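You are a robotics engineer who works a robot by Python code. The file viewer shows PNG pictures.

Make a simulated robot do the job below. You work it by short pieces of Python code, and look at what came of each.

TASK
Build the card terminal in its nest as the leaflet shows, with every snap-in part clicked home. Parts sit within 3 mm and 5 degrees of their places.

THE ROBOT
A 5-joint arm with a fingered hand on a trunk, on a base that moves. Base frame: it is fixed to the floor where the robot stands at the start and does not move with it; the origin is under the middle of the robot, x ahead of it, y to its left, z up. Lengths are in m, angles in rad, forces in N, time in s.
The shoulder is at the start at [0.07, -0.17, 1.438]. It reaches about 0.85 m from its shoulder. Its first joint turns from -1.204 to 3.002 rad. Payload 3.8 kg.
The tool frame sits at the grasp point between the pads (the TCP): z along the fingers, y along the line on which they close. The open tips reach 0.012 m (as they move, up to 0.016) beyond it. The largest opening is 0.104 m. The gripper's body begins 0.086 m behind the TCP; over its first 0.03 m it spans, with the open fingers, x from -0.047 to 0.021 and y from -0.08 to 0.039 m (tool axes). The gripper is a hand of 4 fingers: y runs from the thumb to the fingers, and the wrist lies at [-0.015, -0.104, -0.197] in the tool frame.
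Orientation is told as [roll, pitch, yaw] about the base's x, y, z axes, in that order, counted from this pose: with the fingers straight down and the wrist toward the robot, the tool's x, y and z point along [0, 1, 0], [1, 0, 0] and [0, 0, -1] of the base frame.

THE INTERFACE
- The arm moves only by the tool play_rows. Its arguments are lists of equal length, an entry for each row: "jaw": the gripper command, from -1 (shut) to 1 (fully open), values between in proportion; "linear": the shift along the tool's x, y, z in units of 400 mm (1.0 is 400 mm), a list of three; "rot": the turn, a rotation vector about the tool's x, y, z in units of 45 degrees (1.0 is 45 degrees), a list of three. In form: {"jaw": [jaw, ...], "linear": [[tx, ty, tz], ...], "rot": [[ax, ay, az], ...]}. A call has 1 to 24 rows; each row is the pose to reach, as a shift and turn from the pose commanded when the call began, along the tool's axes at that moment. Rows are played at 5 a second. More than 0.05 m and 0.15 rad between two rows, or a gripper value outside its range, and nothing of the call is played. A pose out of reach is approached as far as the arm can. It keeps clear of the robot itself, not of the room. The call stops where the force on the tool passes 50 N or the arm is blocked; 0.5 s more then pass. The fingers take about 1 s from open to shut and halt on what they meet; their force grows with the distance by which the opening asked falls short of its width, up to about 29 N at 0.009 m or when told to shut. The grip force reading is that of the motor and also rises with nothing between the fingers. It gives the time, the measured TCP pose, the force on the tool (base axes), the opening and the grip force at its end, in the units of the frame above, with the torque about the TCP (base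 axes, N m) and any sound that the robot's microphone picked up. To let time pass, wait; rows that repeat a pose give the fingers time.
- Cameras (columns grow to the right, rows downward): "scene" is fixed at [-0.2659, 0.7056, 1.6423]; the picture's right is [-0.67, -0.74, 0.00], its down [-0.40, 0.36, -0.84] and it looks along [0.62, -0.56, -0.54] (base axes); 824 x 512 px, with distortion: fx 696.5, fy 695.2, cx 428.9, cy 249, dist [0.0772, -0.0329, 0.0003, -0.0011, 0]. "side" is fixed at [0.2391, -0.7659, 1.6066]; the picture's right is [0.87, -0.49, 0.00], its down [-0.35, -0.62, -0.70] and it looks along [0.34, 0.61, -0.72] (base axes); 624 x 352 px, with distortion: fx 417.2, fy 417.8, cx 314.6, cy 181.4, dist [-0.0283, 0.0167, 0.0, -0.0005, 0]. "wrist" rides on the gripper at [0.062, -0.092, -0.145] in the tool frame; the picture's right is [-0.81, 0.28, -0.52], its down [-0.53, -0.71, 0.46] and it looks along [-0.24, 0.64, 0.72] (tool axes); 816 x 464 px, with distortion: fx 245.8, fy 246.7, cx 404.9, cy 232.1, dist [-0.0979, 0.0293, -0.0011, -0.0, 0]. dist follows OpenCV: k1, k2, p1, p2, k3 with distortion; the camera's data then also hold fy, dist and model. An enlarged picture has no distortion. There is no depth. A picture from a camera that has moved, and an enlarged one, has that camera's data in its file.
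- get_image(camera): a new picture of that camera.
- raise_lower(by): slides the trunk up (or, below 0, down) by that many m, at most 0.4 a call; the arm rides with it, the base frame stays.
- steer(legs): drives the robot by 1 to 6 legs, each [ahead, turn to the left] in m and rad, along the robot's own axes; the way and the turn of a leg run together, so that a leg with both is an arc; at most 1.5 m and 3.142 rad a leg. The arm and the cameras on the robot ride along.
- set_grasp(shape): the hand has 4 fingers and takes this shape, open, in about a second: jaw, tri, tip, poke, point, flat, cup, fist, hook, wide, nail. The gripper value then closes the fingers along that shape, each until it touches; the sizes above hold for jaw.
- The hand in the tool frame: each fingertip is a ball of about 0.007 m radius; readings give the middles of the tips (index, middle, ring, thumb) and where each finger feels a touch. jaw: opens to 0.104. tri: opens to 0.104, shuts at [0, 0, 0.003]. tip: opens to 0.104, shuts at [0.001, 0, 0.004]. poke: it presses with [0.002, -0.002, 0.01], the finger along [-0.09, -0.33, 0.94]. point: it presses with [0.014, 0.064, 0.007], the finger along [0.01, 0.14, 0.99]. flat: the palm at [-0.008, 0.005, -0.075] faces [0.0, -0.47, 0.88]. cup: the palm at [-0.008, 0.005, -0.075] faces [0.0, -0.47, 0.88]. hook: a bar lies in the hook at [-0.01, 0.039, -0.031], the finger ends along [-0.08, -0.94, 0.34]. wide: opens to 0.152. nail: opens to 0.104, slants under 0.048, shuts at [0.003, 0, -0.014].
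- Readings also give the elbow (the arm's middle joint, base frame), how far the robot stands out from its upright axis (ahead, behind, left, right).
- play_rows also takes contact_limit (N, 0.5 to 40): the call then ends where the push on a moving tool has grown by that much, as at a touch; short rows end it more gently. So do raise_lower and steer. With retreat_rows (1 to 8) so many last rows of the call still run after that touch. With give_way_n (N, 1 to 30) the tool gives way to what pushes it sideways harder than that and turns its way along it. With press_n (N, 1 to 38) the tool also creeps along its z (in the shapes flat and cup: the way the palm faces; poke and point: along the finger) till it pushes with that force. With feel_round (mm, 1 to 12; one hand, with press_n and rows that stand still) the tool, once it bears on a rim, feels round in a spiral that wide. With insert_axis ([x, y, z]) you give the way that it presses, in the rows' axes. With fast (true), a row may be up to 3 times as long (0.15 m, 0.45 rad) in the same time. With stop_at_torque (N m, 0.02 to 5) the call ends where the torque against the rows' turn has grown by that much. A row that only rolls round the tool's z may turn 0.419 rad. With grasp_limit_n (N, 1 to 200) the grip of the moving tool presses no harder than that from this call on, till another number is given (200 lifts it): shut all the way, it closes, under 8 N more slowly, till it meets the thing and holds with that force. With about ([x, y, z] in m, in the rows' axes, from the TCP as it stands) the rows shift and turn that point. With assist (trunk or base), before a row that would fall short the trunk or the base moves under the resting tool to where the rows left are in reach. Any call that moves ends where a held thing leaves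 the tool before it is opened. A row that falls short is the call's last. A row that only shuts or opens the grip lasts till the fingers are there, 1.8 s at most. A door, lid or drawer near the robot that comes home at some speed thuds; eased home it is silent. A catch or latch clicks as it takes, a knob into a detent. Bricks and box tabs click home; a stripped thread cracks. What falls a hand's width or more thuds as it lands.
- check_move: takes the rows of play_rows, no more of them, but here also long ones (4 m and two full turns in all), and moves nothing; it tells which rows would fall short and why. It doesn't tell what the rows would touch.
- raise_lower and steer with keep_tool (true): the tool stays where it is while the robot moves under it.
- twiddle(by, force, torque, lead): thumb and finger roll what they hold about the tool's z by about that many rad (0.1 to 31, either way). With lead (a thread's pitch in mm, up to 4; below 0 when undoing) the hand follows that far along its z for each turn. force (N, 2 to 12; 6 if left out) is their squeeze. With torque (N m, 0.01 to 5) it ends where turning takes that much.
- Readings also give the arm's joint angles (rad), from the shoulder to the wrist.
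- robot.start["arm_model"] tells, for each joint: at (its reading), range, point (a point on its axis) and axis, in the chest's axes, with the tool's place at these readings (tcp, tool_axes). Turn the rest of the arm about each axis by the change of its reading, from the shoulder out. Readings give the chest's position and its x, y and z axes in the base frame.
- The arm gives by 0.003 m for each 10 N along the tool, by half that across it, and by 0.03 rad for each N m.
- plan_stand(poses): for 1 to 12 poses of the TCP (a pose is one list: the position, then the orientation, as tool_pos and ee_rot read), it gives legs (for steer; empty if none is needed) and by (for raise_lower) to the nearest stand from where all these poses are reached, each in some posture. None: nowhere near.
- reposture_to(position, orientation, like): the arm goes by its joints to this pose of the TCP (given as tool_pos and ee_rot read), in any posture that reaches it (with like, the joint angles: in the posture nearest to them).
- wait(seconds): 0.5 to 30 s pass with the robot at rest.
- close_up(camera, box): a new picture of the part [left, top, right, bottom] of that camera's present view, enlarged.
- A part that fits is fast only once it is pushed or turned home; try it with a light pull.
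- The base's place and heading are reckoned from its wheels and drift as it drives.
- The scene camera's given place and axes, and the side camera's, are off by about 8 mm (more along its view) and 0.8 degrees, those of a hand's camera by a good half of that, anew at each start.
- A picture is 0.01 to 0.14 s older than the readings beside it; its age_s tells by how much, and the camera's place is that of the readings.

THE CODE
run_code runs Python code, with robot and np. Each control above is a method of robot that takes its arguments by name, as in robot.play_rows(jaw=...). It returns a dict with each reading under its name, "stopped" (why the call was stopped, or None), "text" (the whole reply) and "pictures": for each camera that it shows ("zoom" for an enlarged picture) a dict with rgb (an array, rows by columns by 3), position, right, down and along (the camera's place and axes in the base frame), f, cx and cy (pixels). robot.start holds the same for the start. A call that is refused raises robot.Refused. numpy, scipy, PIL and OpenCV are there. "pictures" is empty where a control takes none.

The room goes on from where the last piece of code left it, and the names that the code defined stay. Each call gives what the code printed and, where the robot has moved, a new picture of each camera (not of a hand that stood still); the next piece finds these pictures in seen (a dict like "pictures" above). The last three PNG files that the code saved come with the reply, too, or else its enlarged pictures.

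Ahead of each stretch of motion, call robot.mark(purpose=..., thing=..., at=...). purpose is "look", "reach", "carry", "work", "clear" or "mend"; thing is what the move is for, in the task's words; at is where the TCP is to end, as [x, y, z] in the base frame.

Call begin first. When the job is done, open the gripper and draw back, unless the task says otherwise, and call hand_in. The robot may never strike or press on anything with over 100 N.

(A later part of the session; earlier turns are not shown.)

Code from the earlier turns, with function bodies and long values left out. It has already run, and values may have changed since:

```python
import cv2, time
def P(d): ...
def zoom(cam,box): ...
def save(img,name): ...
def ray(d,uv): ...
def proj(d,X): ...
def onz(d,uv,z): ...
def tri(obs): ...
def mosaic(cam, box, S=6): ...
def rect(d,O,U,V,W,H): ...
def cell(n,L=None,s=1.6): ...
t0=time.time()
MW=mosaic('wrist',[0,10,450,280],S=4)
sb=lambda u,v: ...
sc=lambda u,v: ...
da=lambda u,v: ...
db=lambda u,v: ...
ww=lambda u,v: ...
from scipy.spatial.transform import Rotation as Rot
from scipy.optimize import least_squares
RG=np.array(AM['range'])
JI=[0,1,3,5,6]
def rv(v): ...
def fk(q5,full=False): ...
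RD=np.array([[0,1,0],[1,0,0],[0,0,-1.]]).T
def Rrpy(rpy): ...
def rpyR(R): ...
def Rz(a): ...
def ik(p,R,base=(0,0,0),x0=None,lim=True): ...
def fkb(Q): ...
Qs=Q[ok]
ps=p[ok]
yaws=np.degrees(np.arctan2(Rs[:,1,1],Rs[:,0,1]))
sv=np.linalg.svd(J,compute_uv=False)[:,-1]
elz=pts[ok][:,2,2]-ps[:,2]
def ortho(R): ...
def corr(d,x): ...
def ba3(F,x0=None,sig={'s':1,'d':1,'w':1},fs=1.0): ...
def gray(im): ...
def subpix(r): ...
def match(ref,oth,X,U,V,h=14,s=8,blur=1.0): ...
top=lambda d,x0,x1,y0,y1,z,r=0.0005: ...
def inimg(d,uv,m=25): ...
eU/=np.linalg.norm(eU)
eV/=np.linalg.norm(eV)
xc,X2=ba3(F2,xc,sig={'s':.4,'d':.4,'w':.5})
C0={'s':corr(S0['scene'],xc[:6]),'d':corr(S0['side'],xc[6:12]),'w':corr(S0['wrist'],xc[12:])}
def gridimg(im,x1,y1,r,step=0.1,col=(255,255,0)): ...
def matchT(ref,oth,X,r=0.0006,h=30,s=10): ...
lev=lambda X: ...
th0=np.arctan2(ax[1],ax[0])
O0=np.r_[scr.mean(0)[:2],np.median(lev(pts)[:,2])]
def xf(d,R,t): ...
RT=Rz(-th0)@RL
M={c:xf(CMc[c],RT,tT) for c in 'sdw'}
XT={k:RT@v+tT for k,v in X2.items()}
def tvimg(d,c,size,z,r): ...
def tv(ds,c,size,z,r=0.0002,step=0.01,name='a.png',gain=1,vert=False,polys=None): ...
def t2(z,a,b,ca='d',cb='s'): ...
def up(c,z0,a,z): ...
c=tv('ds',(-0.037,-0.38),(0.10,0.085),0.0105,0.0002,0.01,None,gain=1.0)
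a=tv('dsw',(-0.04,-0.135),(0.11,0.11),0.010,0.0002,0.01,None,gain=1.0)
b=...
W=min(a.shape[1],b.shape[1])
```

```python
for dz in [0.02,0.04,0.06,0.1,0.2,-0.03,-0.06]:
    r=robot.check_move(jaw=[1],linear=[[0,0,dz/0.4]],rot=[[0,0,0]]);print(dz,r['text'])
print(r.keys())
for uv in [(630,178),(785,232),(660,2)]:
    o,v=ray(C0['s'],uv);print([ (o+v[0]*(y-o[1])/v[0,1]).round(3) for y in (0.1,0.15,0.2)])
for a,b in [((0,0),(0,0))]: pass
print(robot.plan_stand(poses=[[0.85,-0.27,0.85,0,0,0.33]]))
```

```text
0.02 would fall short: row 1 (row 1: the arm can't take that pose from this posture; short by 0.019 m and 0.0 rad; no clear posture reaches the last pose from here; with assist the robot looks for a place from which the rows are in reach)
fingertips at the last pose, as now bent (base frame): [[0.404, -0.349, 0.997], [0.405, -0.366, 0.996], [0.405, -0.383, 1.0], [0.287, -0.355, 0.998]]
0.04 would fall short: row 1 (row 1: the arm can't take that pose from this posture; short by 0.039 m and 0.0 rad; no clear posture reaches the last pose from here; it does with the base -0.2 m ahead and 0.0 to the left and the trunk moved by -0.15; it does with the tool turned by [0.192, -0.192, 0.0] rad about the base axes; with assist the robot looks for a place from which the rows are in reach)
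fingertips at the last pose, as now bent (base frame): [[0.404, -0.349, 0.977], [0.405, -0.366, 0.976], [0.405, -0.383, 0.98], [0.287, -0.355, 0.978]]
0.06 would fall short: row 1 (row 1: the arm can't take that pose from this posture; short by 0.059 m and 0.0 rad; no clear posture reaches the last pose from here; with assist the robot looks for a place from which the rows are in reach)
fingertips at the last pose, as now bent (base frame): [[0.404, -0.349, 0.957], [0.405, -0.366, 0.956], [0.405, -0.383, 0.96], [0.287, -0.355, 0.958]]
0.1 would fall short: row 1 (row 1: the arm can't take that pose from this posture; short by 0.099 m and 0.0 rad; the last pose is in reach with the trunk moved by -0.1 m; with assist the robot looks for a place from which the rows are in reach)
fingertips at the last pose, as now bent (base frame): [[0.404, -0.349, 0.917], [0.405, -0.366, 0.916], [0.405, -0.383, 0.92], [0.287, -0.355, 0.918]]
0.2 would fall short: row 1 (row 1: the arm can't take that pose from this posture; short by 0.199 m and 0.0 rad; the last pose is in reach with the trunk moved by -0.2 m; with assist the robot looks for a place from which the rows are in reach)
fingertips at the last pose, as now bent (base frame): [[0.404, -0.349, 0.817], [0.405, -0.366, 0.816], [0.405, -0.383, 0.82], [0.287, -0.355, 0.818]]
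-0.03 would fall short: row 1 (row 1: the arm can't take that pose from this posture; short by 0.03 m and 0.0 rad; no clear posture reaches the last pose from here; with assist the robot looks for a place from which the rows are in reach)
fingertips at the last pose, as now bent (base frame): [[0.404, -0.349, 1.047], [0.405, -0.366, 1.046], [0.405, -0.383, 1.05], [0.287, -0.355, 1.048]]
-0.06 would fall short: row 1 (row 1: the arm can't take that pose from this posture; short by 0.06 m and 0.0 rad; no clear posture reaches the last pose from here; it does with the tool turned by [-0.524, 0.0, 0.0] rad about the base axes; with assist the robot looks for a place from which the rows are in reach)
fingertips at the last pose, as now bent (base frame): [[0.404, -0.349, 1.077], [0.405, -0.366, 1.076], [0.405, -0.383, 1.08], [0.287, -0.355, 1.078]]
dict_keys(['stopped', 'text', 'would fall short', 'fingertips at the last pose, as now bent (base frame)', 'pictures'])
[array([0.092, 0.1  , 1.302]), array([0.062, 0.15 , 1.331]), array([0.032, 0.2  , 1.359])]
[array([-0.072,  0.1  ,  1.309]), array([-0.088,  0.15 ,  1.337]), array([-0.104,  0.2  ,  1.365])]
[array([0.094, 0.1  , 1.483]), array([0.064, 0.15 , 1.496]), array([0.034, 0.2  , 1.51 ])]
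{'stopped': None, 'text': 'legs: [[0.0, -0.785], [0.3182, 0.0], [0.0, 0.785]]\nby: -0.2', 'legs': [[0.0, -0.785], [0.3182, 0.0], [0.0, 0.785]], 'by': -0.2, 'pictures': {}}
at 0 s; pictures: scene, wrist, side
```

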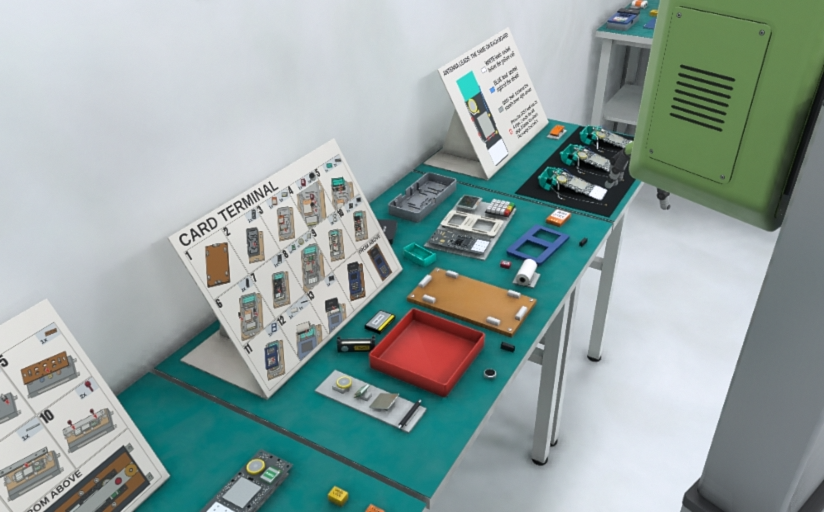

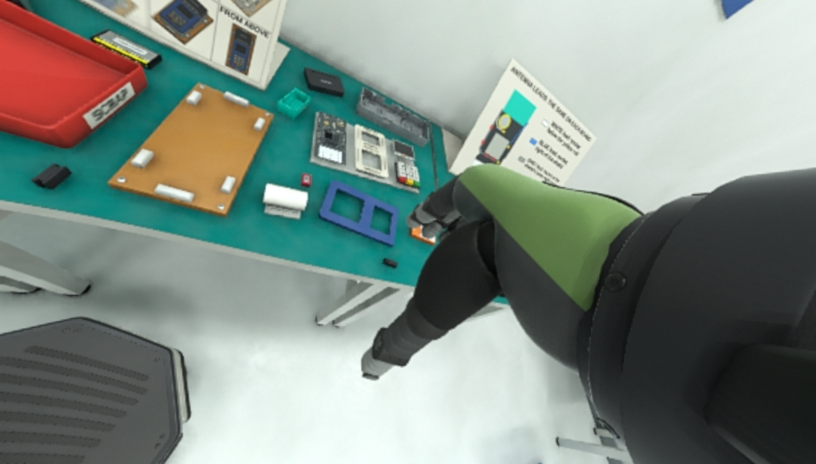

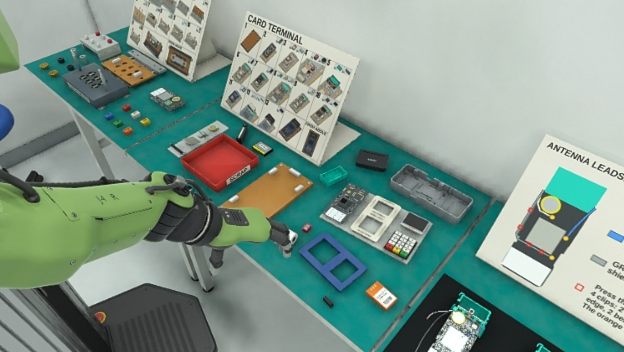

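```python
from scipy.spatial import cKDTree
def ikb(Pxy,Rt,Q,iters=25):
    Q=Q.copy()
    for it in range(iters):
        p,R,axs,pts=fkb(Q)
        e=np.c_[Pxy-p[:,:2],0.3*Rot.from_matrix(Rt@np.swapaxes(R,1,2)).as_rotvec()]
        J=np.concatenate([np.swapaxes(np.cross(axs,p[:,None]-pts),1,2)[:,:2],0.3*np.swapaxes(axs,1,2)],1)
        d=np.linalg.solve(np.swapaxes(J,1,2)@J+1e-6*np.eye(5),np.swapaxes(J,1,2)@e[...,None])[...,0]
        s=np.maximum(1,np.abs(d).max(1)/0.25);Q+=d/s[:,None]
    p,R,axs,pts=fkb(Q)
    e=np.c_[Pxy-p[:,:2],0.3*Rot.from_matrix(Rt@np.swapaxes(R,1,2)).as_rotvec()]
    Jz=np.cross(axs,p[:,None]-pts)[:,:,2]
    g=np.linalg.solve(np.swapaxes(J,1,2)+1e-9*np.eye(5),Jz[...,None])[...,0]
    return Q,np.linalg.norm(e,axis=1),np.linalg.svd(J,compute_uv=False)[:,-1],p[:,2],pts[:,2],g
br=(Qs[:,0]<0.0)&(Qs[:,1]>1.0)&(elz>0.12)&(sv>0.04)&(yaws>-60)&(yaws<130)
print(br.sum())
tree=cKDTree(np.c_[ps[br,:2],np.radians(yaws[br])*0.2]);Qb=Qs[br]
gx=np.arange(0.0,0.701,0.01);gy=np.arange(-0.80,-0.149,0.01);gw=np.arange(-50,121,5.)
G=np.stack(np.meshgrid(gx,gy,gw,indexing='ij'),-1).reshape(-1,3)
dd,ii=tree.query(np.c_[G[:,:2],np.radians(G[:,2])*0.2]);m=dd<0.06
Rt=Rot.from_rotvec(np.outer(np.radians(G[m,2]),[0,0,1])).as_matrix()@RD
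Qg,eg,sg,zg,elg,gg=ikb(G[m,:2],Rt,Qb[ii[m]])
marg=np.minimum(Qg-RG[JI,0],RG[JI,1]-Qg).min(1)
okg=(eg<1e-5)&(marg>0.02)
TQ=np.full((len(G),5),np.nan);TS=np.zeros(len(G));TZ=np.full(len(G),np.nan);TM=np.zeros(len(G));TG=np.full(len(G),9.)
w=np.where(m)[0][okg];TQ[w]=Qg[okg];TS[w]=sg[okg];TZ[w]=zg[okg];TM[w]=marg[okg];TG[w]=np.linalg.norm(gg[okg,:2],axis=1)
sh=(len(gx),len(gy),len(gw));TQ=TQ.reshape(sh+(5,));TS=TS.reshape(sh);TZ=TZ.reshape(sh);TM=TM.reshape(sh);TG=TG.reshape(sh)
rows=[]
for A,sc_ in[(TS,0.13),(-np.nan_to_num(TZ),0.5)]:
  ims=[]
  for y in [-30,-15,0,15,30,45,60,75,90,105]:
    k=list(gw).index(y);a=A[::-1,::-1,k];im=cv2.applyColorMap(np.clip(a/sc_*255,0,255).astype(np.uint8),cv2.COLORMAP_JET)[...,::-1].copy()
    im[TS[::-1,::-1,k]==0]=255; im[(TM[::-1,::-1,k]<0.1)&(TS[::-1,::-1,k]>0)]//=2
    im=cv2.resize(im,None,fx=4,fy=4,interpolation=cv2.INTER_NEAREST);im=gridimg(im,0.705,-0.145,0.0025,0.1,(0,0,0));cv2.putText(im,str(y),(100,270),0,0.7,(0,0,0),2);ims.append(im)
  rows+= [np.hstack(ims[:5]),np.hstack(ims[5:])]
save(np.vstack(rows),'a.png')
for p in[(0.42,-0.4,0),(0.5,-0.45,0),(0.42,-0.4,45),(0.42,-0.4,90),(0.58,-0.45,0),(0.42,-0.55,0),(0.3,-0.55,0)]:
    i=(round(p[0]*100),round((p[1]+.8)*100),round((p[2]+50)/5));print(p,TQ[i],TS[i].round(3),TZ[i].round(3),TG[i].round(2))
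```

```text
4367
(0.42, -0.4, 0) [-0.925   1.8829  1.9641 -0.3932  1.8831] 0.088 -0.391 0.7
(0.5, -0.45, 0) [-0.9249  2.0939  1.6682 -0.0973  2.0941] 0.111 -0.346 0.76
(0.42, -0.4, 45) [-0.9048  1.9277  1.6858  0.3566  1.2935] 0.12 -0.372 1.0
(0.42, -0.4, 90) [-1.0047  2.1891  1.4202  0.9819  0.8125] 0.107 -0.327 1.48
(0.58, -0.45, 0) [-0.9248  2.3224  1.4436  0.1274  2.3226] 0.101 -0.276 1.07
(0.42, -0.55, 0) [-0.925   1.76    1.4505  0.1204  1.7602] 0.11 -0.397 0.87
(0.3, -0.55, 0) [-0.9251  1.3847  1.4514  0.1195  1.3849] 0.11 -0.487 0.74
at 0 s; pictures: a.png
```

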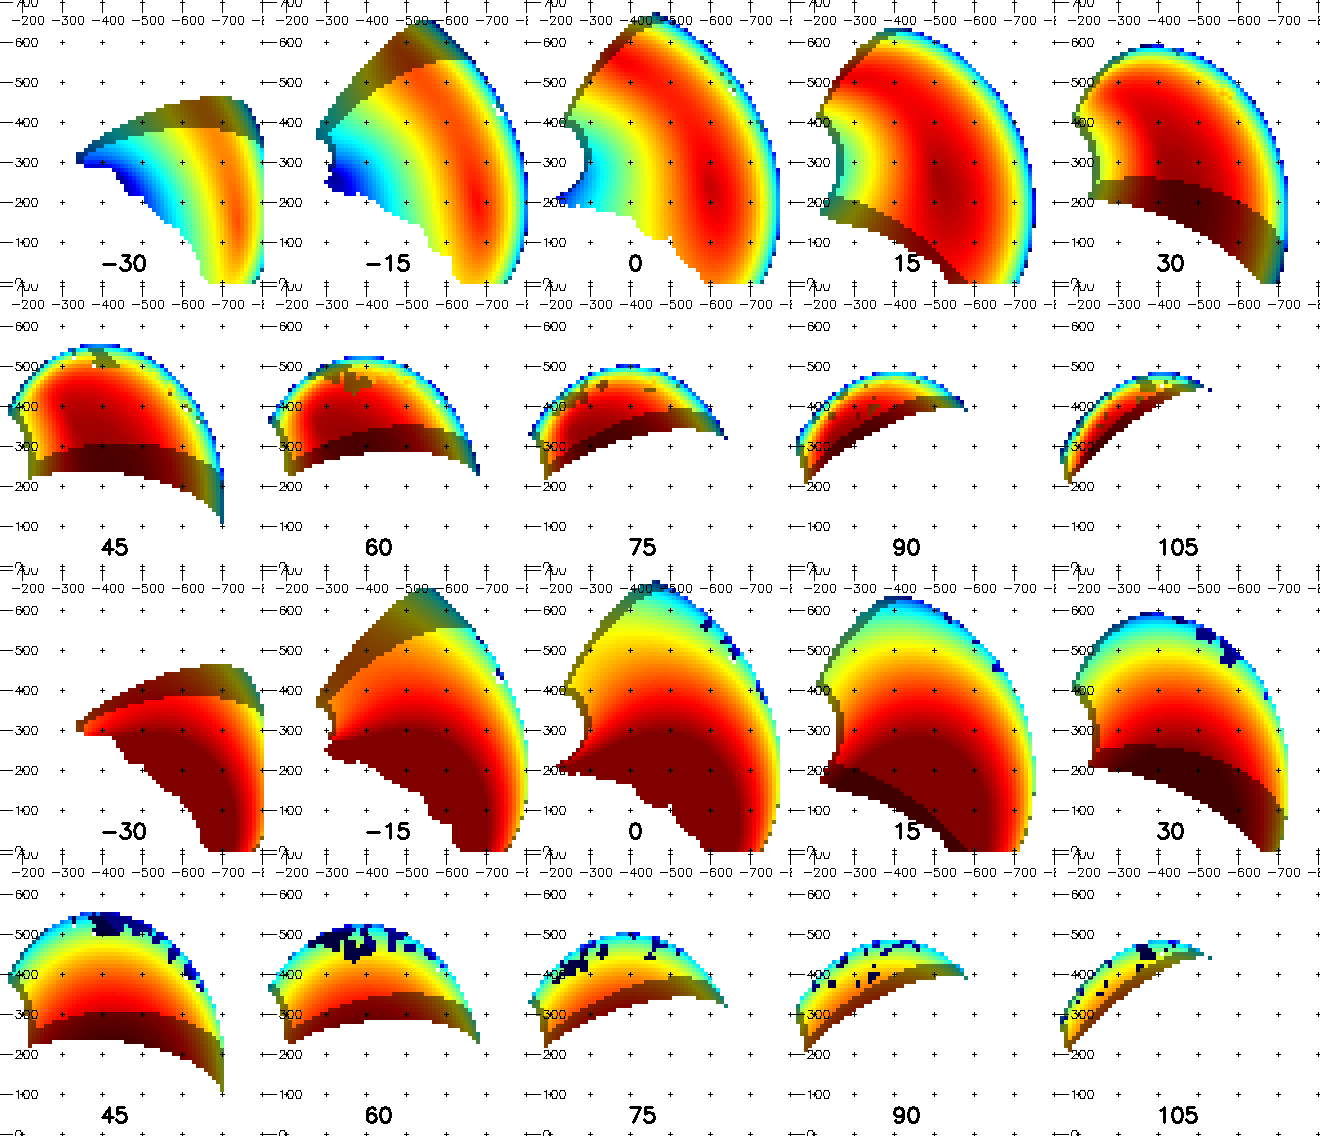

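```python
br=(Qs[:,0]<0.0)&(Qs[:,1]>1.0)&(elz>0.12)&(sv>0.05)&(yaws>-60)&(yaws<130)&(Qs[:,2]>1.15)
tree=cKDTree(np.c_[ps[br,:2],np.radians(yaws[br])*0.2]);Qb=Qs[br]
dd,ii=tree.query(np.c_[G[:,:2],np.radians(G[:,2])*0.2]);m=dd<0.09
Rt=Rot.from_rotvec(np.outer(np.radians(G[m,2]),[0,0,1])).as_matrix()@RD
Qg,eg,sg,zg,elg,gg=ikb(G[m,:2],Rt,Qb[ii[m]])
marg=np.minimum(Qg-RG[JI,0],RG[JI,1]-Qg).min(1);okg=(eg<1e-5)&(marg>0.02)
TQ=np.full((len(G),5),np.nan);TS=np.zeros(len(G));TZ=np.full(len(G),np.nan);TM=np.zeros(len(G));TG=np.full(len(G),9.)
w=np.where(m)[0][okg];TQ[w]=Qg[okg];TS[w]=sg[okg];TZ[w]=zg[okg];TM[w]=marg[okg];TG[w]=np.linalg.norm(gg[okg,:2],axis=1)
TQ=TQ.reshape(sh+(5,));TS=TS.reshape(sh);TZ=TZ.reshape(sh);TM=TM.reshape(sh);TG=TG.reshape(sh)
from scipy import ndimage as ndi
OKT=ndi.binary_erosion((TS>0.065)&(TM>0.06)&(TG<1.9),np.ones((3,3,1)))
lib=r'''
rad=np.radians;deg=np.degrees
def wrap(a): return (a+np.pi)%(2*np.pi)-np.pi
def feas(B,t):
    B=np.atleast_2d(B);dx=t[0]-B[:,0];dy=t[1]-B[:,1];c=np.cos(B[:,2]);s=np.sin(B[:,2])
    i=np.round((c*dx+s*dy)*100).astype(int);j=np.round((-s*dx+c*dy+.8)*100).astype(int);k=np.round((deg(wrap(rad(t[2])-B[:,2]))+50)/5).astype(int)
    m=(i>=0)&(i<sh[0])&(j>=0)&(j<sh[1])&(k>=0)&(k<sh[2]);i=np.clip(i,0,sh[0]-1);j=np.clip(j,0,sh[1]-1);k=np.clip(k,0,sh[2]-1)
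    return m&OKT[i,j,k],TG[i,j,k]
LEGS=np.array([[-.055,.388],[-.055,.465],[-.055,-.385],[-.055,-.46]])
def bclear(B):
    return (np.linalg.norm(B[:,None,:2]-LEGS,axis=2).min(1)>0.355)&(B[:,0]<-0.285)&(B[:,0]>-0.72)&(B[:,2]>rad(-95))&(B[:,2]<rad(125))
def arc(B,a,t):
    L=a*np.sinc(t/2/np.pi);return np.c_[B[:,0]+L*np.cos(B[:,2]+t/2),B[:,1]+L*np.sin(B[:,2]+t/2),B[:,2]+t]
def plan_legs(B0,targets,home=None,N=300000,maxlegs=3,wh=0.5,seed=0,extra=None):
    g=np.random.default_rng(seed);best=[]
    for n in range(0,maxlegs+1):
        K=1 if n==0 else N;B=np.tile(B0,(K,1));ok=np.ones(K,bool);cost=np.zeros(K);L=[]
        for l in range(n):
            a=g.normal(0,0.2,K)*(g.random(K)>0.12);t=g.normal(0,0.55,K)*(g.random(K)>0.08)
            for f in(.25,.5,.75,1): ok&=bclear(arc(B,a*f,t*f))
            B=arc(B,a,t);cost+=1.5+np.hypot(a/0.15,t/0.5);L.append(np.c_[a,t])
        for t in targets:
            o,gz=feas(B,t);ok&=o;cost+=1.5*gz/len(targets)
        if extra is not None: ok&=extra(B)
        if home is not None: cost+=wh*np.hypot(np.linalg.norm(B[:,:2]-home[:2],axis=1)/0.1,(B[:,2]-home[2])/0.5)
        if ok.any():
            i=np.where(ok)[0][np.argmin(cost[ok])];best.append((cost[i],[l[i].round(4).tolist() for l in L],B[i]))
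    best.sort(key=lambda b:b[0]);return best
def toT(p): return Rz(Dd[2])@np.array(p)+[Dd[0],Dd[1],Dd[3]]
def toB(p): return Rz(-Dd[2])@(np.array(p)-[Dd[0],Dd[1],Dd[3]])
def baseT():
    b=ST['robot x, y, heading'];p=toT([b[0],b[1],0]);return np.array([p[0],p[1],b[2]+Dd[2]])
def tool(): return toT(ST['tool_pos']),Rz(Dd[2])@Rrpy(ST['ee_rot'])
def qnow(): return np.array(ST['joint angles'])[JI]
def upd(r,show=True):
    global ST
    ST={k:v for k,v in r.items() if k!='pictures'};LOG.append(ST)
    if show: rep()
    return r
def rep():
    p,R=tool();known=set(robot.start.keys())
    print('t=%.1f'%ST['time'],'tcp',(p*1e3).round(1),'rpy',deg(rpyR(R)).round(2),'F',ST['ft_force'],'w',ST['gripper_width'],'gf',ST['grip_force'],'stop',ST['stopped'],{k:v for k,v in ST.items() if k not in known and k not in('mean force',)})
def RT_(yaw,pitch=0,roll=0):
    # pitch: about the pinch axis (tool y); roll: about tool x
    return Rz(rad(yaw))@RD@rv([0,rad(pitch),0])@rv([rad(roll),0,0])
def jerk(s): return s*s*(3-2*s)
def arm_rows(xy,R,jaw0,jaw1,nmin=2,speed=1.0):
    q=qnow();p0,R0_=fk(q);pt,Rt=tool();h=baseT()[2];Rb=Rz(-h)
    d=Rb@np.r_[np.array(xy)-pt[:2],0];dr=Rb@cv2.Rodrigues(R@Rt.T)[0].ravel()
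    for n in range(nmin,60):
        if n<max(np.linalg.norm(d)/0.045,np.linalg.norm(dr)/0.14)/speed: continue
        s=jerk(np.arange(1,n+1)/n) if n>2 else np.arange(1,n+1)/n
        Ps=[p0];Rs_=[R0_];Q=q[None];Qq=[q]
        for a in s:
            Q,e,sv_,z,el,_=ikb((p0+a*d)[None,:2],(rv(a*dr)@R0_)[None],Q,12)
            if e[0]>1e-4 or np.any(Q[0]<RG[JI,0]+0.005) or np.any(Q[0]>RG[JI,1]-0.005): raise Exception('IK path fails at %.2f q=%s e=%g'%(a,Q[0],e[0]))
            pp,RR=fk(Q[0]);Ps.append(pp);Rs_.append(RR);Qq.append(Q[0])
        Ps=np.array(Ps)
        if np.linalg.norm(np.diff(Ps,axis=0),axis=1).max()<0.046*speed and np.diff(np.r_[0,s]).max()*np.linalg.norm(dr)<0.145*speed: break
    rows=dict(jaw=[float(jaw0+(jaw1-jaw0)*a) for a in s],linear=[(R0_.T@(p-p0)/0.4).tolist() for p in Ps[1:]],rot=[(cv2.Rodrigues(R0_.T@r_)[0].ravel()/(np.pi/4)).tolist() for r_ in Rs_[1:]])
    return rows,pt[2]+Ps[:,2]-p0[2],np.array(Qq)
def lift(dz,**k):
    while abs(dz)>0.4: upd(robot.raise_lower(by=float(np.sign(dz)*0.4),**k),False);dz-=np.sign(dz)*0.4
    return upd(robot.raise_lower(by=float(dz),**k))
def goz(z,**k): return lift(z-tool()[0][2],**k)
def arm(xy,R,jaw=None,zmin=None,z=None,speed=1.0,ztol=0.0003,**k):
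    global JAW
    jaw=JAW if jaw is None else jaw
    rows,zs,Qq=arm_rows(xy,R,JAW,jaw,speed=speed)
    pre=0
    if zmin is not None and zs[1:].min()<zmin-ztol: pre=zmin-zs[1:].min()
    if z is not None and zs[-1]+pre<z-ztol: pre=z-zs[-1]
    if pre>0: upd(robot.raise_lower(by=float(pre)),False)
    r=upd(robot.play_rows(**rows,**k),False);JAW=jaw
    dq=qnow()-Qq[-1]
    if np.abs(dq).max()>0.006: print('dq',dq)
    if z is not None and r['stopped'] is None and abs(tool()[0][2]-z)>ztol: goz(z)
    else: rep()
def drive(legs):
    r=upd(robot.steer(legs=[[float(a),float(b)] for a,b in legs]));b=baseT();print('base',b[:2],deg(b[2]).round(2))
def grip(j,n=1,**k):
    global JAW
    JAW=j;return upd(robot.play_rows(jaw=[float(j)]*n,linear=[[0,0,0]]*n,rot=[[0,0,0]]*n,**k))
def jw(w): return float(np.clip(2*w/0.104-1,-1,1))
def mark(purpose,thing,p): robot.mark(purpose=purpose,thing=thing,at=[float(round(a,4)) for a in toB(p)])
'''
open('lib1.py','w').write(lib);exec(lib)
t_=Rz(-th0)@(-O0);Dd=np.array([t_[0],t_[1],-th0,t_[2]]);LOG=[];JAW=1.0;upd(robot.start);print(baseT())
HOME=np.array([-0.41,0.37,rad(10)])
for t in [(0,0,0),(0,0,90),(0.08,0,0),(0.08,0,90),(-0.07,0,0),(-0.025,0.04,90),(-0.025,-0.04,90)]: print(t,feas(HOME,t))
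for b in plan_legs(baseT(),[(0.283,-0.305,0)],HOME): print(b)
```

```text
t=0.0 tcp [-225.5 -218.2  203.3] rpy [ -0.    -0.06 -18.98] F [0.9, -0.2, 0.4] w 0.1034 gf 0.1 stop None {}
[-0.4369  0.2261 -0.3323]
(0, 0, 0) (array([False]), array([0.8833]))
(0, 0, 90) (array([False]), array([9.]))
(0.08, 0, 0) (array([ True]), array([0.5942]))
(0.08, 0, 90) (array([ True]), array([1.4864]))
(-0.07, 0, 0) (array([False]), array([1.2122]))
(-0.025, 0.04, 90) (array([False]), array([9.]))
(-0.025, -0.04, 90) (array([False]), array([9.]))
(np.float64(7.739941798249119), [[0.08, 0.1336], [-0.0, 0.5275]], array([-0.3598,  0.2051,  0.3288]))
(np.float64(9.695700795179718), [[0.0829, -0.1846], [0.0089, 0.614], [-0.0015, 0.0477]], array([-0.3544,  0.19  ,  0.1448]))
at 0 s; pictures: none, as the robot has not moved
```

```python
cx_=np.arange(-0.9,0.901,0.02);ct_=np.arange(-180,181,5.)
DX,DY,DT=np.meshgrid(cx_,cx_,rad(ct_),indexing='ij');CT=np.full(DX.shape,1e3)
for t1 in np.linspace(-2.2,2.2,89):
    t2=DT-t1;a1=t1/2;a2=t1+t2/2;det=np.sin(a2-a1);det=np.where(np.abs(det)<1e-3,1e-3,det)
    L1=(DX*np.sin(a2)-DY*np.cos(a2))/det;L2=(-DX*np.sin(a1)+DY*np.cos(a1))/det
    c=3+np.hypot(L1/np.sinc(t1/2/np.pi)/.15,t1/.5)+np.hypot(L2/np.maximum(0.1,np.sinc(t2/2/np.pi))/.15,t2/.5);CT=np.minimum(CT,c)
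b=np.arctan2(DY,DX);Ld=np.hypot(DX,DY)
for bb in(b,wrap(b+np.pi)): CT=np.minimum(CT,4.5+np.abs(bb)/.5+Ld/.15+np.abs(DT-bb)/.5)
one=np.abs(-DX*np.sin(DT/2)+DY*np.cos(DT/2))<0.011
CT=np.where(one,np.minimum(CT,1.5+np.hypot(Ld/np.maximum(.1,np.sinc(DT/2/np.pi))/.15,DT/.5)),CT);CT[45,45,36]=0
def tcost(A,B):
    dx=B[None,:,0]-A[:,None,0];dy=B[None,:,1]-A[:,None,1];c=np.cos(A[:,2:3]);s=np.sin(A[:,2:3])
    i=np.clip(np.round((c*dx+s*dy+.9)/.02),0,90).astype(int);j=np.clip(np.round((-s*dx+c*dy+.9)/.02),0,90).astype(int);k=np.clip(np.round((deg(B[None,:,2]-A[:,None,2])+180)/5),0,72).astype(int)
    return CT[i,j,k]
SG=np.stack(np.meshgrid(np.arange(-.7,-.285,.02),np.arange(-.7,.95,.02),rad(np.arange(-45,121,5.)),indexing='ij'),-1).reshape(-1,3);SG=SG[bclear(SG)]
def stage(t):
    ys=t[2] if isinstance(t[2],(list,tuple)) else [t[2]];ok=np.zeros(len(SG),bool);g=np.full(len(SG),9.)
    for y in ys:
        o,gz=feas(SG,(t[0],t[1],y));ok|=o;g=np.minimum(g,np.where(o,gz,9))
    return SG[ok],2.0*g[ok]
def dp(seq):
    S=[stage(t) for _,t in seq];V=[None]*len(S);nx=[None]*len(S);V[-1]=S[-1][1]
    for n in range(len(S)-2,-1,-1):
        C=tcost(S[n][0],S[n+1][0])+V[n+1][None];nx[n]=C.argmin(1);V[n]=C.min(1)+S[n][1]
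    return S,V,nx
anyy=list(range(0,91,15))
SEQ=[('tray',(0.283,-0.305,0)),('tray>',(0,0,90)),('bat',(-0.034,-0.383,85)),('bat>',(-0.005,0.013,0)),('reader',(0.115,0.143,0)),('reader>',(-0.063,0,0)),
('switch',(-0.008,-0.145,8)),('switch>',(0.006,-0.023,0)),('spk',(-0.12,0.172,anyy)),('spk>',(-0.027,-0.022,0)),('cradle',(0.163,-0.08,75)),('cradle>',(0.06,0,0)),
('printer',(0.115,0.22,30)),('printer>',(0.05,0,90)),('H1',(-0.12,0.093,88)),('H1>',(-0.024,0.041,90)),('H2',(-0.12,-0.309,-8)),('H2>',(-0.024,-0.041,90)),
('board',(0.107,-0.168,7)),('board>',(-0.035,0,0)),('module',(0.04,0.315,90)),('module>',(0.008,-0.013,90)),('coin',(0.077,0.315,anyy)),('coin>',(0.007,0.016,[0,15,30,45])),('shield',(0,0.315,90)),('shield>',(-0.035,0,90)),
('mid',(0.125,-0.25,7)),('mid>',(-0.02,0,0)),('keypad',(0.095,-0.34,7)),('keypad>',(-0.058,0,0)),('disp',(0.173,-0.33,7)),('disp>',(0.008,0,0)),('blue',(-0.04,-0.253,-6)),('blue>',(-0.03,0,90)),
('roller',(-0.053,0.315,0)),('roller>',(0.05,0,0)),('roll',(-0.06,-0.122,97)),('roll>',(0.076,0,90)),('cover',(0.28,-0.118,22)),('cover>',(0.066,0,180))]
t0=time.time();S_,V_,nx_=dp(SEQ);print(time.time()-t0)
def showdp():
    i=(tcost(baseT()[None],S_[0][0])[0]+V_[0]).argmin();prev=baseT()
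    for n,(k,t) in enumerate(SEQ):
        B=S_[n][0][i];print(k,len(S_[n][0]),B[:2],round(deg(B[2])),'cost %.1f'%tcost(prev[None],B[None])[0,0],'rel',(Rz(-B[2])@[t[0]-B[0],t[1]-B[1],0])[:2].round(2));prev=B
        if n<len(SEQ)-1:i=nx_[n][i]
showdp()
```

```text
Traceback (most recent call last):
  File "code24", line 33, in <module>
    t0=time.time();S_,V_,nx_=dp(SEQ);print(time.time()-t0)
                             ~~^^^^^
  File "code24", line 24, in dp
    C=tcost(S[n][0],S[n+1][0])+V[n+1][None];nx[n]=C.argmin(1);V[n]=C.min(1)+S[n][1]
                                                  ~~~~~~~~^^^
ValueError: attempt to get argmin of an empty sequence
at 0 s; pictures: none, as the robot has not moved
```

```python
print([(k,len(stage(t)[0])) for k,t in SEQ])
```

```text
[('tray', 416), ('tray>', 4801), ('bat', 3521), ('bat>', 1542), ('reader', 1050), ('reader>', 1724), ('switch', 1902), ('switch>', 1424), ('spk', 8426), ('spk>', 1589), ('cradle', 3462), ('cradle>', 1130), ('printer', 2366), ('printer>', 4336), ('H1', 4011), ('H1>', 4815), ('H2', 1683), ('H2>', 4839), ('board', 1217), ('board>', 1651), ('module', 4523), ('module>', 4779), ('coin', 8527), ('coin>', 4440), ('shield', 4853), ('shield>', 4850), ('mid', 1296), ('mid>', 1582), ('keypad', 1655), ('keypad>', 1704), ('disp', 1214), ('disp>', 1449), ('blue', 1538), ('blue>', 4838), ('roller', 2192), ('roller>', 1197), ('roll', 4336), ('roll>', 3986), ('cover', 1028), ('cover>', 0)]
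at 0 s; pictures: none, as the robot has not moved
```

```python
SEQ=SEQ[:-1]+[('coverdown',(0.0,-0.2,90)),('cover2',(0.0,-0.2,0)),('cover>',(0.066,0,90))]
t0=time.time();S_,V_,nx_=dp(SEQ);print(time.time()-t0);showdp()
```

```text
36.18213963508606
Traceback (most recent call last):
  File "code26", line 2, in <module>
    t0=time.time();S_,V_,nx_=dp(SEQ);print(time.time()-t0);showdp()
                                                           ^^^^^^
NameError: name 'showdp' is not defined
at 0 s; pictures: none, as the robot has not moved
```

```python
def showdp(n0=0,n1=99):
    i=(tcost(baseT()[None],S_[n0][0])[0]+V_[n0]).argmin();prev=baseT()
    for n in range(n0,min(n1,len(SEQ))):
        k,t=SEQ[n];B=S_[n][0][i];print(n,k,B[:2],round(deg(B[2])),'cost %.1f'%tcost(prev[None],B[None])[0,0],'rel',(Rz(-B[2])@[t[0]-B[0],t[1]-B[1],0])[:2].round(2));prev=B
        if n<len(SEQ)-1:i=nx_[n][i]
showdp()
```

```text
0 tray [-0.44  0.02] 50 cost 8.0 rel [ 0.22 -0.76]
1 tray> [-0.44  0.02] 50 cost 0.0 rel [ 0.27 -0.35]
2 bat [-0.56 -0.2 ] 65 cost 3.2 rel [ 0.06 -0.55]
3 bat> [-0.42  0.4 ] 10 cost 9.8 rel [ 0.34 -0.45]
4 reader [-0.42  0.4 ] 10 cost 0.0 rel [ 0.48 -0.35]
5 reader> [-0.6   0.28] 20 cost 5.7 rel [ 0.41 -0.45]
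6 switch [-0.6   0.28] 20 cost 0.0 rel [ 0.41 -0.6 ]
7 switch> [-0.6   0.28] 20 cost 0.0 rel [ 0.47 -0.49]
8 spk [-0.6   0.28] 20 cost 0.0 rel [ 0.41 -0.27]
9 spk> [-0.52  0.28] 5 cost 2.3 rel [ 0.46 -0.34]
10 cradle [-0.42  0.3 ] 30 cost 2.6 rel [ 0.31 -0.62]
11 cradle> [-0.5   0.26] 20 cost 2.1 rel [ 0.44 -0.44]
12 printer [-0.5   0.26] 30 cost 1.8 rel [ 0.51 -0.34]
13 printer> [-0.5   0.26] 30 cost 0.0 rel [ 0.35 -0.5 ]
14 H1 [-0.54  0.24] 25 cost 1.8 rel [ 0.32 -0.31]
15 H1> [-0.54  0.24] 25 cost 0.0 rel [ 0.38 -0.4 ]
16 H2 [-0.54  0.24] 25 cost 0.0 rel [ 0.15 -0.68]
17 H2> [-0.54  0.24] 25 cost 0.0 rel [ 0.35 -0.47]
18 board [-0.54  0.24] 25 cost 0.0 rel [ 0.41 -0.64]
19 board> [-0.54  0.24] 10 cost 2.0 rel [ 0.46 -0.32]
20 module [-0.6   0.18] 60 cost 3.3 rel [ 0.44 -0.49]
21 module> [-0.6   0.18] 60 cost 0.0 rel [ 0.14 -0.62]
22 coin [-0.6   0.18] 60 cost 0.0 rel [ 0.46 -0.52]
23 coin> [-0.6   0.18] 60 cost 0.0 rel [ 0.16 -0.61]
24 shield [-0.6   0.18] 60 cost 0.0 rel [ 0.42 -0.45]
25 shield> [-0.52  0.24] 25 cost 2.9 rel [ 0.34 -0.42]
26 mid [-0.52  0.24] 25 cost 0.0 rel [ 0.38 -0.72]
27 mid> [-0.54  0.24] 10 cost 2.0 rel [ 0.47 -0.33]
28 keypad [-0.42  0.26] 10 cost 2.3 rel [ 0.4  -0.68]
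29 keypad> [-0.58  0.24] 10 cost 2.6 rel [ 0.47 -0.33]
30 disp [-0.38  0.24] 20 cost 5.6 rel [ 0.32 -0.72]
31 disp> [-0.52  0.24] 10 cost 4.8 rel [ 0.48 -0.33]
32 blue [-0.52  0.24] 10 cost 0.0 rel [ 0.39 -0.57]
33 blue> [-0.62  0.18] 65 cost 3.6 rel [ 0.09 -0.61]
34 roller [-0.54  0.56] 10 cost 8.5 rel [ 0.44 -0.33]
35 roller> [-0.44  0.58] 20 cost 2.3 rel [ 0.26 -0.71]
36 roll [-0.56 -0.06] 80 cost 9.2 rel [ 0.03 -0.5 ]
37 roll> [-0.46  0.12] 45 cost 3.4 rel [ 0.29 -0.46]
38 cover [-0.46  0.12] 45 cost 0.0 rel [ 0.35 -0.69]
39 coverdown [-0.54  0.08] 20 cost 2.5 rel [ 0.41 -0.45]
40 cover2 [-0.54  0.08] 20 cost 0.0 rel [ 0.41 -0.45]
41 cover> [-0.46  0.12] 45 cost 2.5 rel [ 0.29 -0.46]
at 0 s; pictures: none, as the robot has not moved
```

```python
lib=r'''
def ctg(n,B):
    if n>=len(SEQ): return np.zeros(len(B))
    S=S_[n][0];V=V_[n]
    return np.concatenate([(tcost(B[i:i+500],S)+V[None]).min(1) for i in range(0,len(B),500)])
def nextlegs(targets,nnext,N=400000,maxlegs=2,extra=None,top=2500,wg=2.0):
    g=np.random.default_rng(0);best=[];B0=baseT()
    for n in range(0,maxlegs+1):
        K=1 if n==0 else N;B=np.tile(B0,(K,1));ok=np.ones(K,bool);cost=np.zeros(K);L=[]
        for l in range(n):
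            a=g.normal(0,0.2,K)*(g.random(K)>0.1);t=g.normal(0,0.6,K)*(g.random(K)>0.06)
            for f in(.25,.5,.75,1): ok&=bclear(arc(B,a*f,t*f))
            B=arc(B,a,t);cost+=1.5+np.hypot(a/0.15,t/0.5);L.append(np.c_[a,t])
        for t in targets:
            o,gz=feas(B,t);ok&=o;cost+=wg*gz/len(targets)
        if extra is not None: ok&=extra(B)
        w=np.where(ok)[0]
        if len(w):
            if len(w)>top: w=w[np.argsort(cost[w]+g.random(len(w))*4)[:top]]
            c=cost[w]+ctg(nnext,B[w]);i=w[c.argmin()];t=targets[0]
            best.append((round(c.min(),1),[l[i].round(3).tolist() for l in L],np.r_[B[i,:2],deg(B[i,2])].round(3),(Rz(-B[i,2])@[t[0]-B[i,0],t[1]-B[i,1],0])[:2].round(2)))
    best.sort(key=lambda b:b[0])
    for b in best: print(b)
    return best[0][1] if best else None
HP=np.array([[0,0,0,.02],[0,.05,0,.02],[0,-.055,0,.02],[-.01,.05,-.05,.03],[-.01,0,-.1,.05],[.062,-.092,-.145,.035],[-.015,-.06,-.14,.05],[-.015,-.104,-.197,.06]])
def leafd(X):
    d=[]
    for u0,v0,v1 in[(0.163,-0.032,0.408),(0.18,-0.9,-0.455),(0.16,0.46,1.0)]:
        a=np.maximum(0,-((X[:,0]-u0)*0.88-X[:,2]*0.475));b=np.maximum(0,np.maximum(v0-X[:,1],X[:,1]-v1));c=np.maximum(0,X[:,2]-0.275)
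        d.append(np.sqrt(np.maximum(a,c)**2+b**2))
    d.append(0.39-X[:,0])
    return np.min(d,0)
def clearance(B,q,ztcp):
    p,R,axs,pts=fk(q,True);X=np.r_[p+HP[:,:3]@R.T,[pts[2]*a+pts[3]*(1-a) for a in(.33,.66,1)]];rr=np.r_[HP[:,3],.055,.06,.065]
    X=X@Rz(B[2]).T+[B[0],B[1],ztcp-p[2]];return (leafd(X)-rr).min()
def chk_drive(legs,z=None):
    B=baseT()[None];z=tool()[0][2] if z is None else z;m=[]
    for a,t in legs:
        for f in np.linspace(0,1,9): m.append(clearance(arc(B,a*f,t*f)[0],qnow(),z))
        B=arc(B,a,t)
    print('drive clearance',round(min(m),3));return min(m)
def chk_arm(xy,R,dz=0):
    rows,zs,Qq=arm_rows(xy,R,JAW,JAW);c=[clearance(baseT(),q,z+dz) for q,z in zip(Qq,zs)]
    print('rows',len(zs)-1,'z',(zs+dz).round(3)[[0,-1]],'zmin',(zs.min()+dz).round(3),'clear',round(min(c),3),'q',Qq[-1].round(2),robot.check_move(**rows)['text'].split('\n')[0]);return rows
'''
open('lib2.py','w').write(lib);exec(lib)
L=nextlegs([(0.283,-0.305,0)],1)
L=nextlegs([(0.283,-0.305,0)],1,extra=lambda B:B[:,2]<rad(25))
chk_drive(L)
chk_arm(tool()[0][:2]+[0.15,-0.15],RT_(-10))
chk_arm(tool()[0][:2]+[0.06,-0.05],RT_(60))
```

```text
(np.float64(157.2), [[0.088, -0.035], [0.0, 0.682]], array([-0.355,  0.196, 18.027]), array([ 0.45, -0.67]))
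(np.float64(157.2), [[0.088, -0.035], [0.0, 0.682]], array([-0.355,  0.196, 18.027]), array([ 0.45, -0.67]))
drive clearance 0.104
rows 8 z [0.203 0.324] zmin 0.203 clear 0.324 q [-0.87  2.18  1.54  0.14  2.05] every row is in reach
rows 15 z [0.203 0.284] zmin 0.2 clear 0.406 q [-0.95  2.13  1.55  0.79  0.96] every row is in reach
at 0 s; pictures: scene, wrist, side
```

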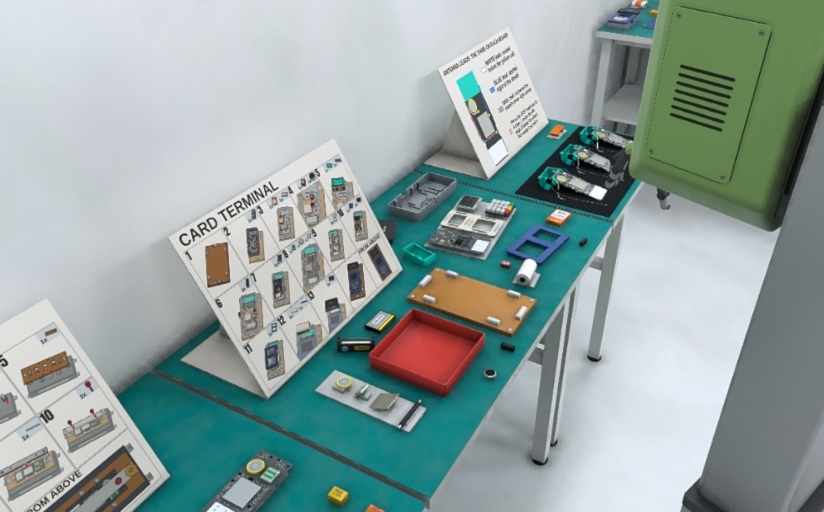

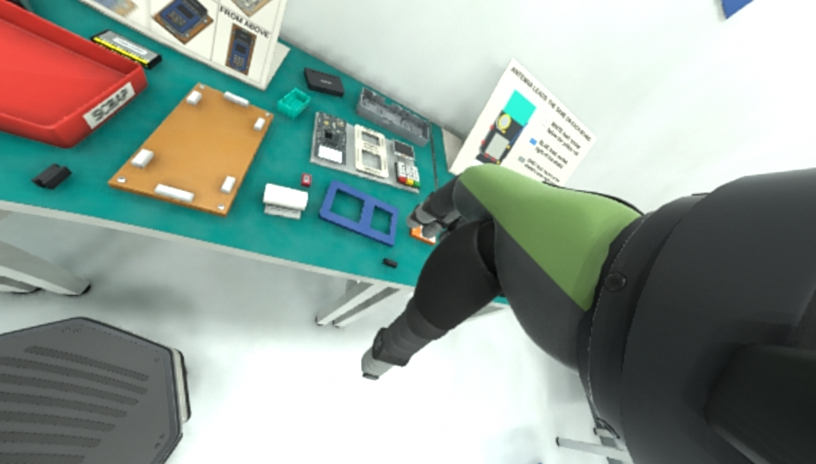

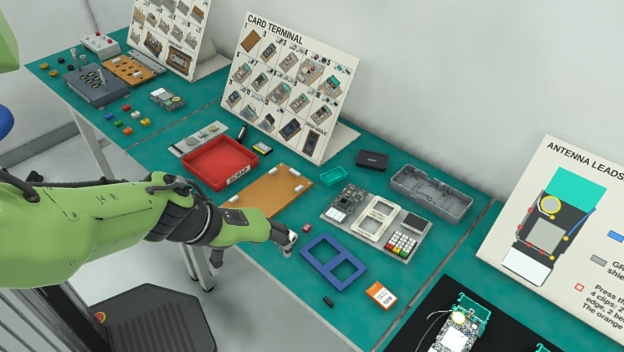

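```python
WV=[]
def wshot(box=(0,0,560,464),S=3):
    d=mosaic('wrist',box,S=S);d['st']=dict(ST);d['stand']=STAND;WV.append(d);return d
STAND=0;MW['st']=dict(ST);MW['stand']=0;WV.append(MW)
mark('reach','bottom shell',[0.283,-0.305,0.016])
drive([[0.088,-0.035],[0.0,0.682]]);STAND+=1
t0=time.time();d=wshot();print(d['rgb'].shape,d['f'],time.time()-t0);print(ST['text'])
```

```text
t=3.1 tcp [ 87.9 -25.3 202.1] rpy [ 0.    0.06 18.72] F [-0.3, 0.1, 0.0] w 0.1036 gf 0.0 stop None {}
base [-0.3532  0.202 ] 18.83
(1352, 1634, 3) 660.8 15.088223934173584
time: 3.1
tool_pos: [0.5788, -0.071, 1.0195]
ee_rot: [0.0, 0.001, 0.658]
ft_force: [-0.3, 0.1, 0.0]
moment: [0.03, -0.02, 0.01]
gripper_width: 0.1036
grip_force: 0.0
shape: jaw
fingertips: [[0.0063, 0.058, 0.0025], [-0.0112, 0.0593, 0.0043], [-0.0286, 0.059, 0.0001], [0.0005, -0.0587, 0.001]]
joint angles: [-0.925, 1.595, 0.0, 2.185, 0.0, -0.614, 1.595]
elbow: [0.4705, -0.348, 1.4201]
trunk travel left (down, up): [-0.89, 0.05]
robot x, y, heading: [0.0878, 0.0005, 0.66]
stands out: [0.421, 0.272, 0.309, 0.577]
chest position: [0.0869, -0.0024, 1.4369]
chest axes: [[0.7912, 0.6116, 0.0004], [-0.6116, 0.7912, 0.0005], [0.0, -0.0006, 1.0]]
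at 3 s; pictures: scene, wrist, side, 087_zoom.png, 088_zoom.png, 089_zoom.png
```

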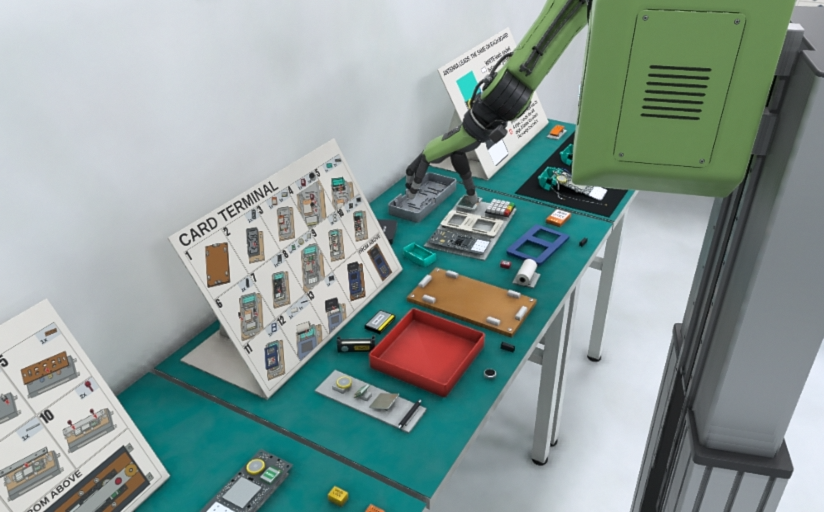

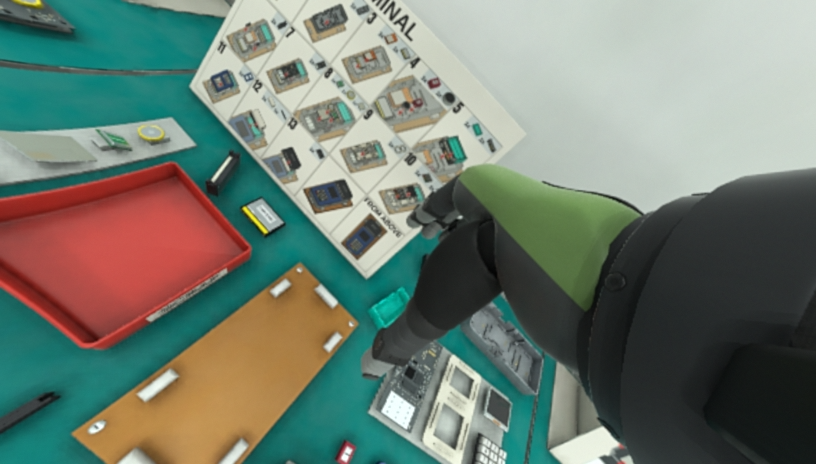

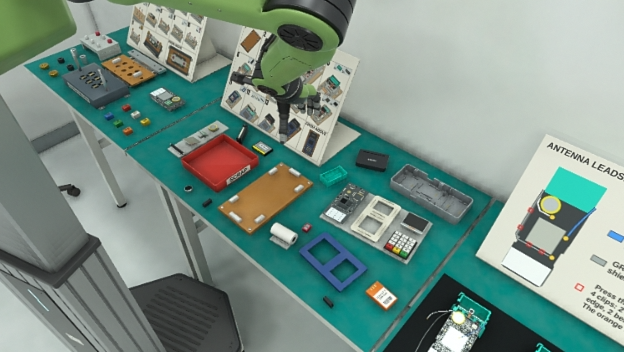

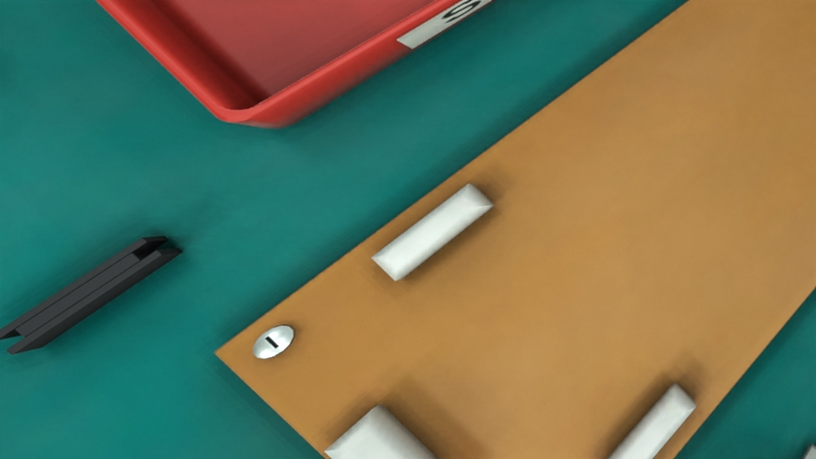

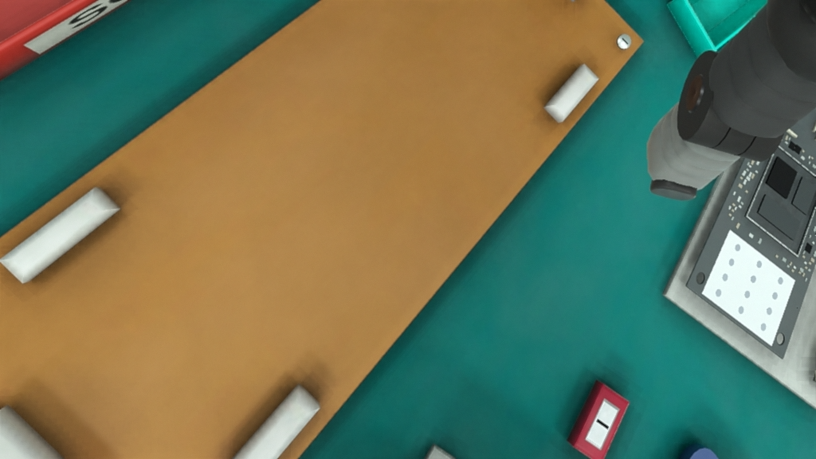

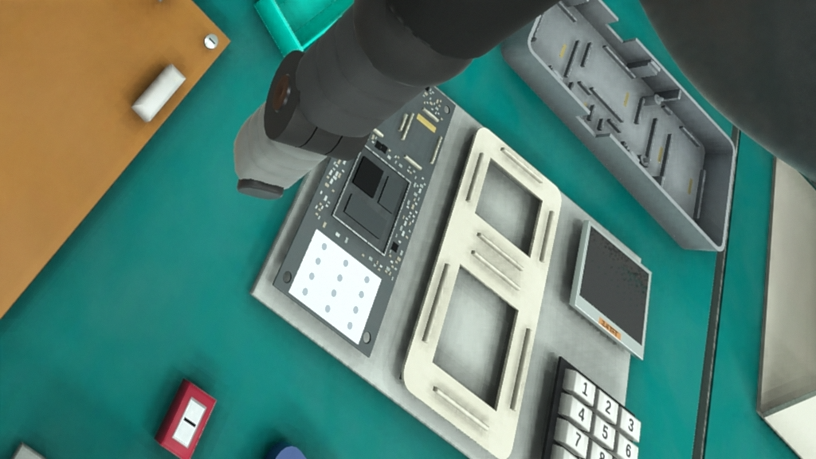

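```python
lib=r'''
def blank(): save(np.zeros((8,8,3)),'z.png')
def camT(d):
    # reported wrist camera -> table frame, with the hand-eye correction
    return xf(corr(d,HE),Rz(Dd[2]),np.array([Dd[0],Dd[1],Dd[3]]))
def locate(d,MAP,passes=((0.001,22),(0.0004,10),(0.0004,5)),thr=0.8,show=True):
    for r,s in passes:
        X=[];UV=[]
        for m in MAP:
            if not m.get('on',True): continue
            uv=proj(d,m['X'])[0]
            if not inimg(d,uv,15): continue
            v=d['position']-m['X'];dist=np.linalg.norm(v)
            if abs(np.cross(m['U'],m['V'])@v)/dist<0.3: continue
            p,c=match(m['ref'],d,m['X'],m['U']*r,m['V']*r,h=m.get('h',16) if r<0.0006 else 12,s=s,blur=1.2)
            if c>thr: X.append(m['X']);UV.append(p)
        X=np.array(X);UV=np.array(UV)
        if len(X)<6: print('few matches',len(X));return None
        pri=np.r_[[.01]*3,[.02]*3]
        if r>0.0006:
            best=(0,np.zeros(6));g=np.random.default_rng(0)
            for it in range(30):
                i=g.choice(len(X),4,replace=False)
                x=least_squares(lambda x:np.r_[(proj(corr(d,x),X[i])-UV[i]).ravel(),x/pri],np.zeros(6),x_scale=pri,max_nfev=8).x
                n=(np.linalg.norm(proj(corr(d,x),X)-UV,axis=1)<2.5).sum()
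                if n>best[0]:best=(n,x)
            x0=best[1]
        else:x0=np.zeros(6)
        f=least_squares(lambda x:np.r_[(proj(corr(d,x),X)-UV).ravel(),0.1*x/pri],x0,loss='cauchy',f_scale=1.0 if r>0.0006 else 0.4,x_scale=pri)
        d=corr(d,f.x);e=np.linalg.norm(f.fun[:-6].reshape(-1,2),axis=1)
    d['X']=X[e<1.5];d['UV']=UV[e<1.5]
    cov=np.linalg.inv(f.jac.T@f.jac)*0.3**2
    if show: print('located: n',len(X),'inl',(e<1.5).sum(),'med px',np.median(e).round(2),'sd',(np.sqrt(np.diag(cov))*1e3).round(2))
    return d
def campose(d): return np.array(d['position']),ortho(P(d)['R']).T
'''
open('lib3.py','w').write(lib);exec(lib)
HE=xc[12:].copy()
Rc=ortho(P(MW)['R']);Rw=ortho(P(M['w'])['R']);Rn=ortho(P(xf(MW,Rz(Dd[2]),np.array([Dd[0],Dd[1],Dd[3]])))['R'])
HE[3:]=cv2.Rodrigues((Rw@Rn.T).T)[0].ravel();print(HE,camT(MW)['position']-M['w']['position'])
MAP=[]
for k,X in XT.items():
    if k[0]=='L': MAP.append(dict(k=k,X=X,U=RT@eU,V=RT@eV,ref=M['d']))
    else: MAP.append(dict(k=k,X=X,U=np.array([0,-1.,0]),V=np.array([-1.,0,0]),ref=M['d']))
for d in WV:
    a=camT(d);b=locate(a,MAP);d['loc']=b
    pa,Ra=campose(a);pb,Rb=campose(b);print((pb-pa)*1e3,deg(cv2.Rodrigues(Rb@Ra.T)[0].ravel()))
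blank()
```

```text
[-0.0005  0.0006  0.0008 -0.0067  0.0044 -0.0031] [-0. -0.  0.]
located: n 52 inl 52 med px 0.23 sd [0.18 0.28 0.2  0.57 0.35 0.22]
[-0.1072 -0.3135 -0.751 ] [ 0.003  -0.0769  0.0465]
located: n 174 inl 174 med px 0.15 sd [0.09 0.08 0.05 0.22 0.22 0.12]
[-1.7219 -1.4584 -1.437 ] [ 0.1745 -0.0739 -0.3969]
at 3 s; pictures: z.png
```

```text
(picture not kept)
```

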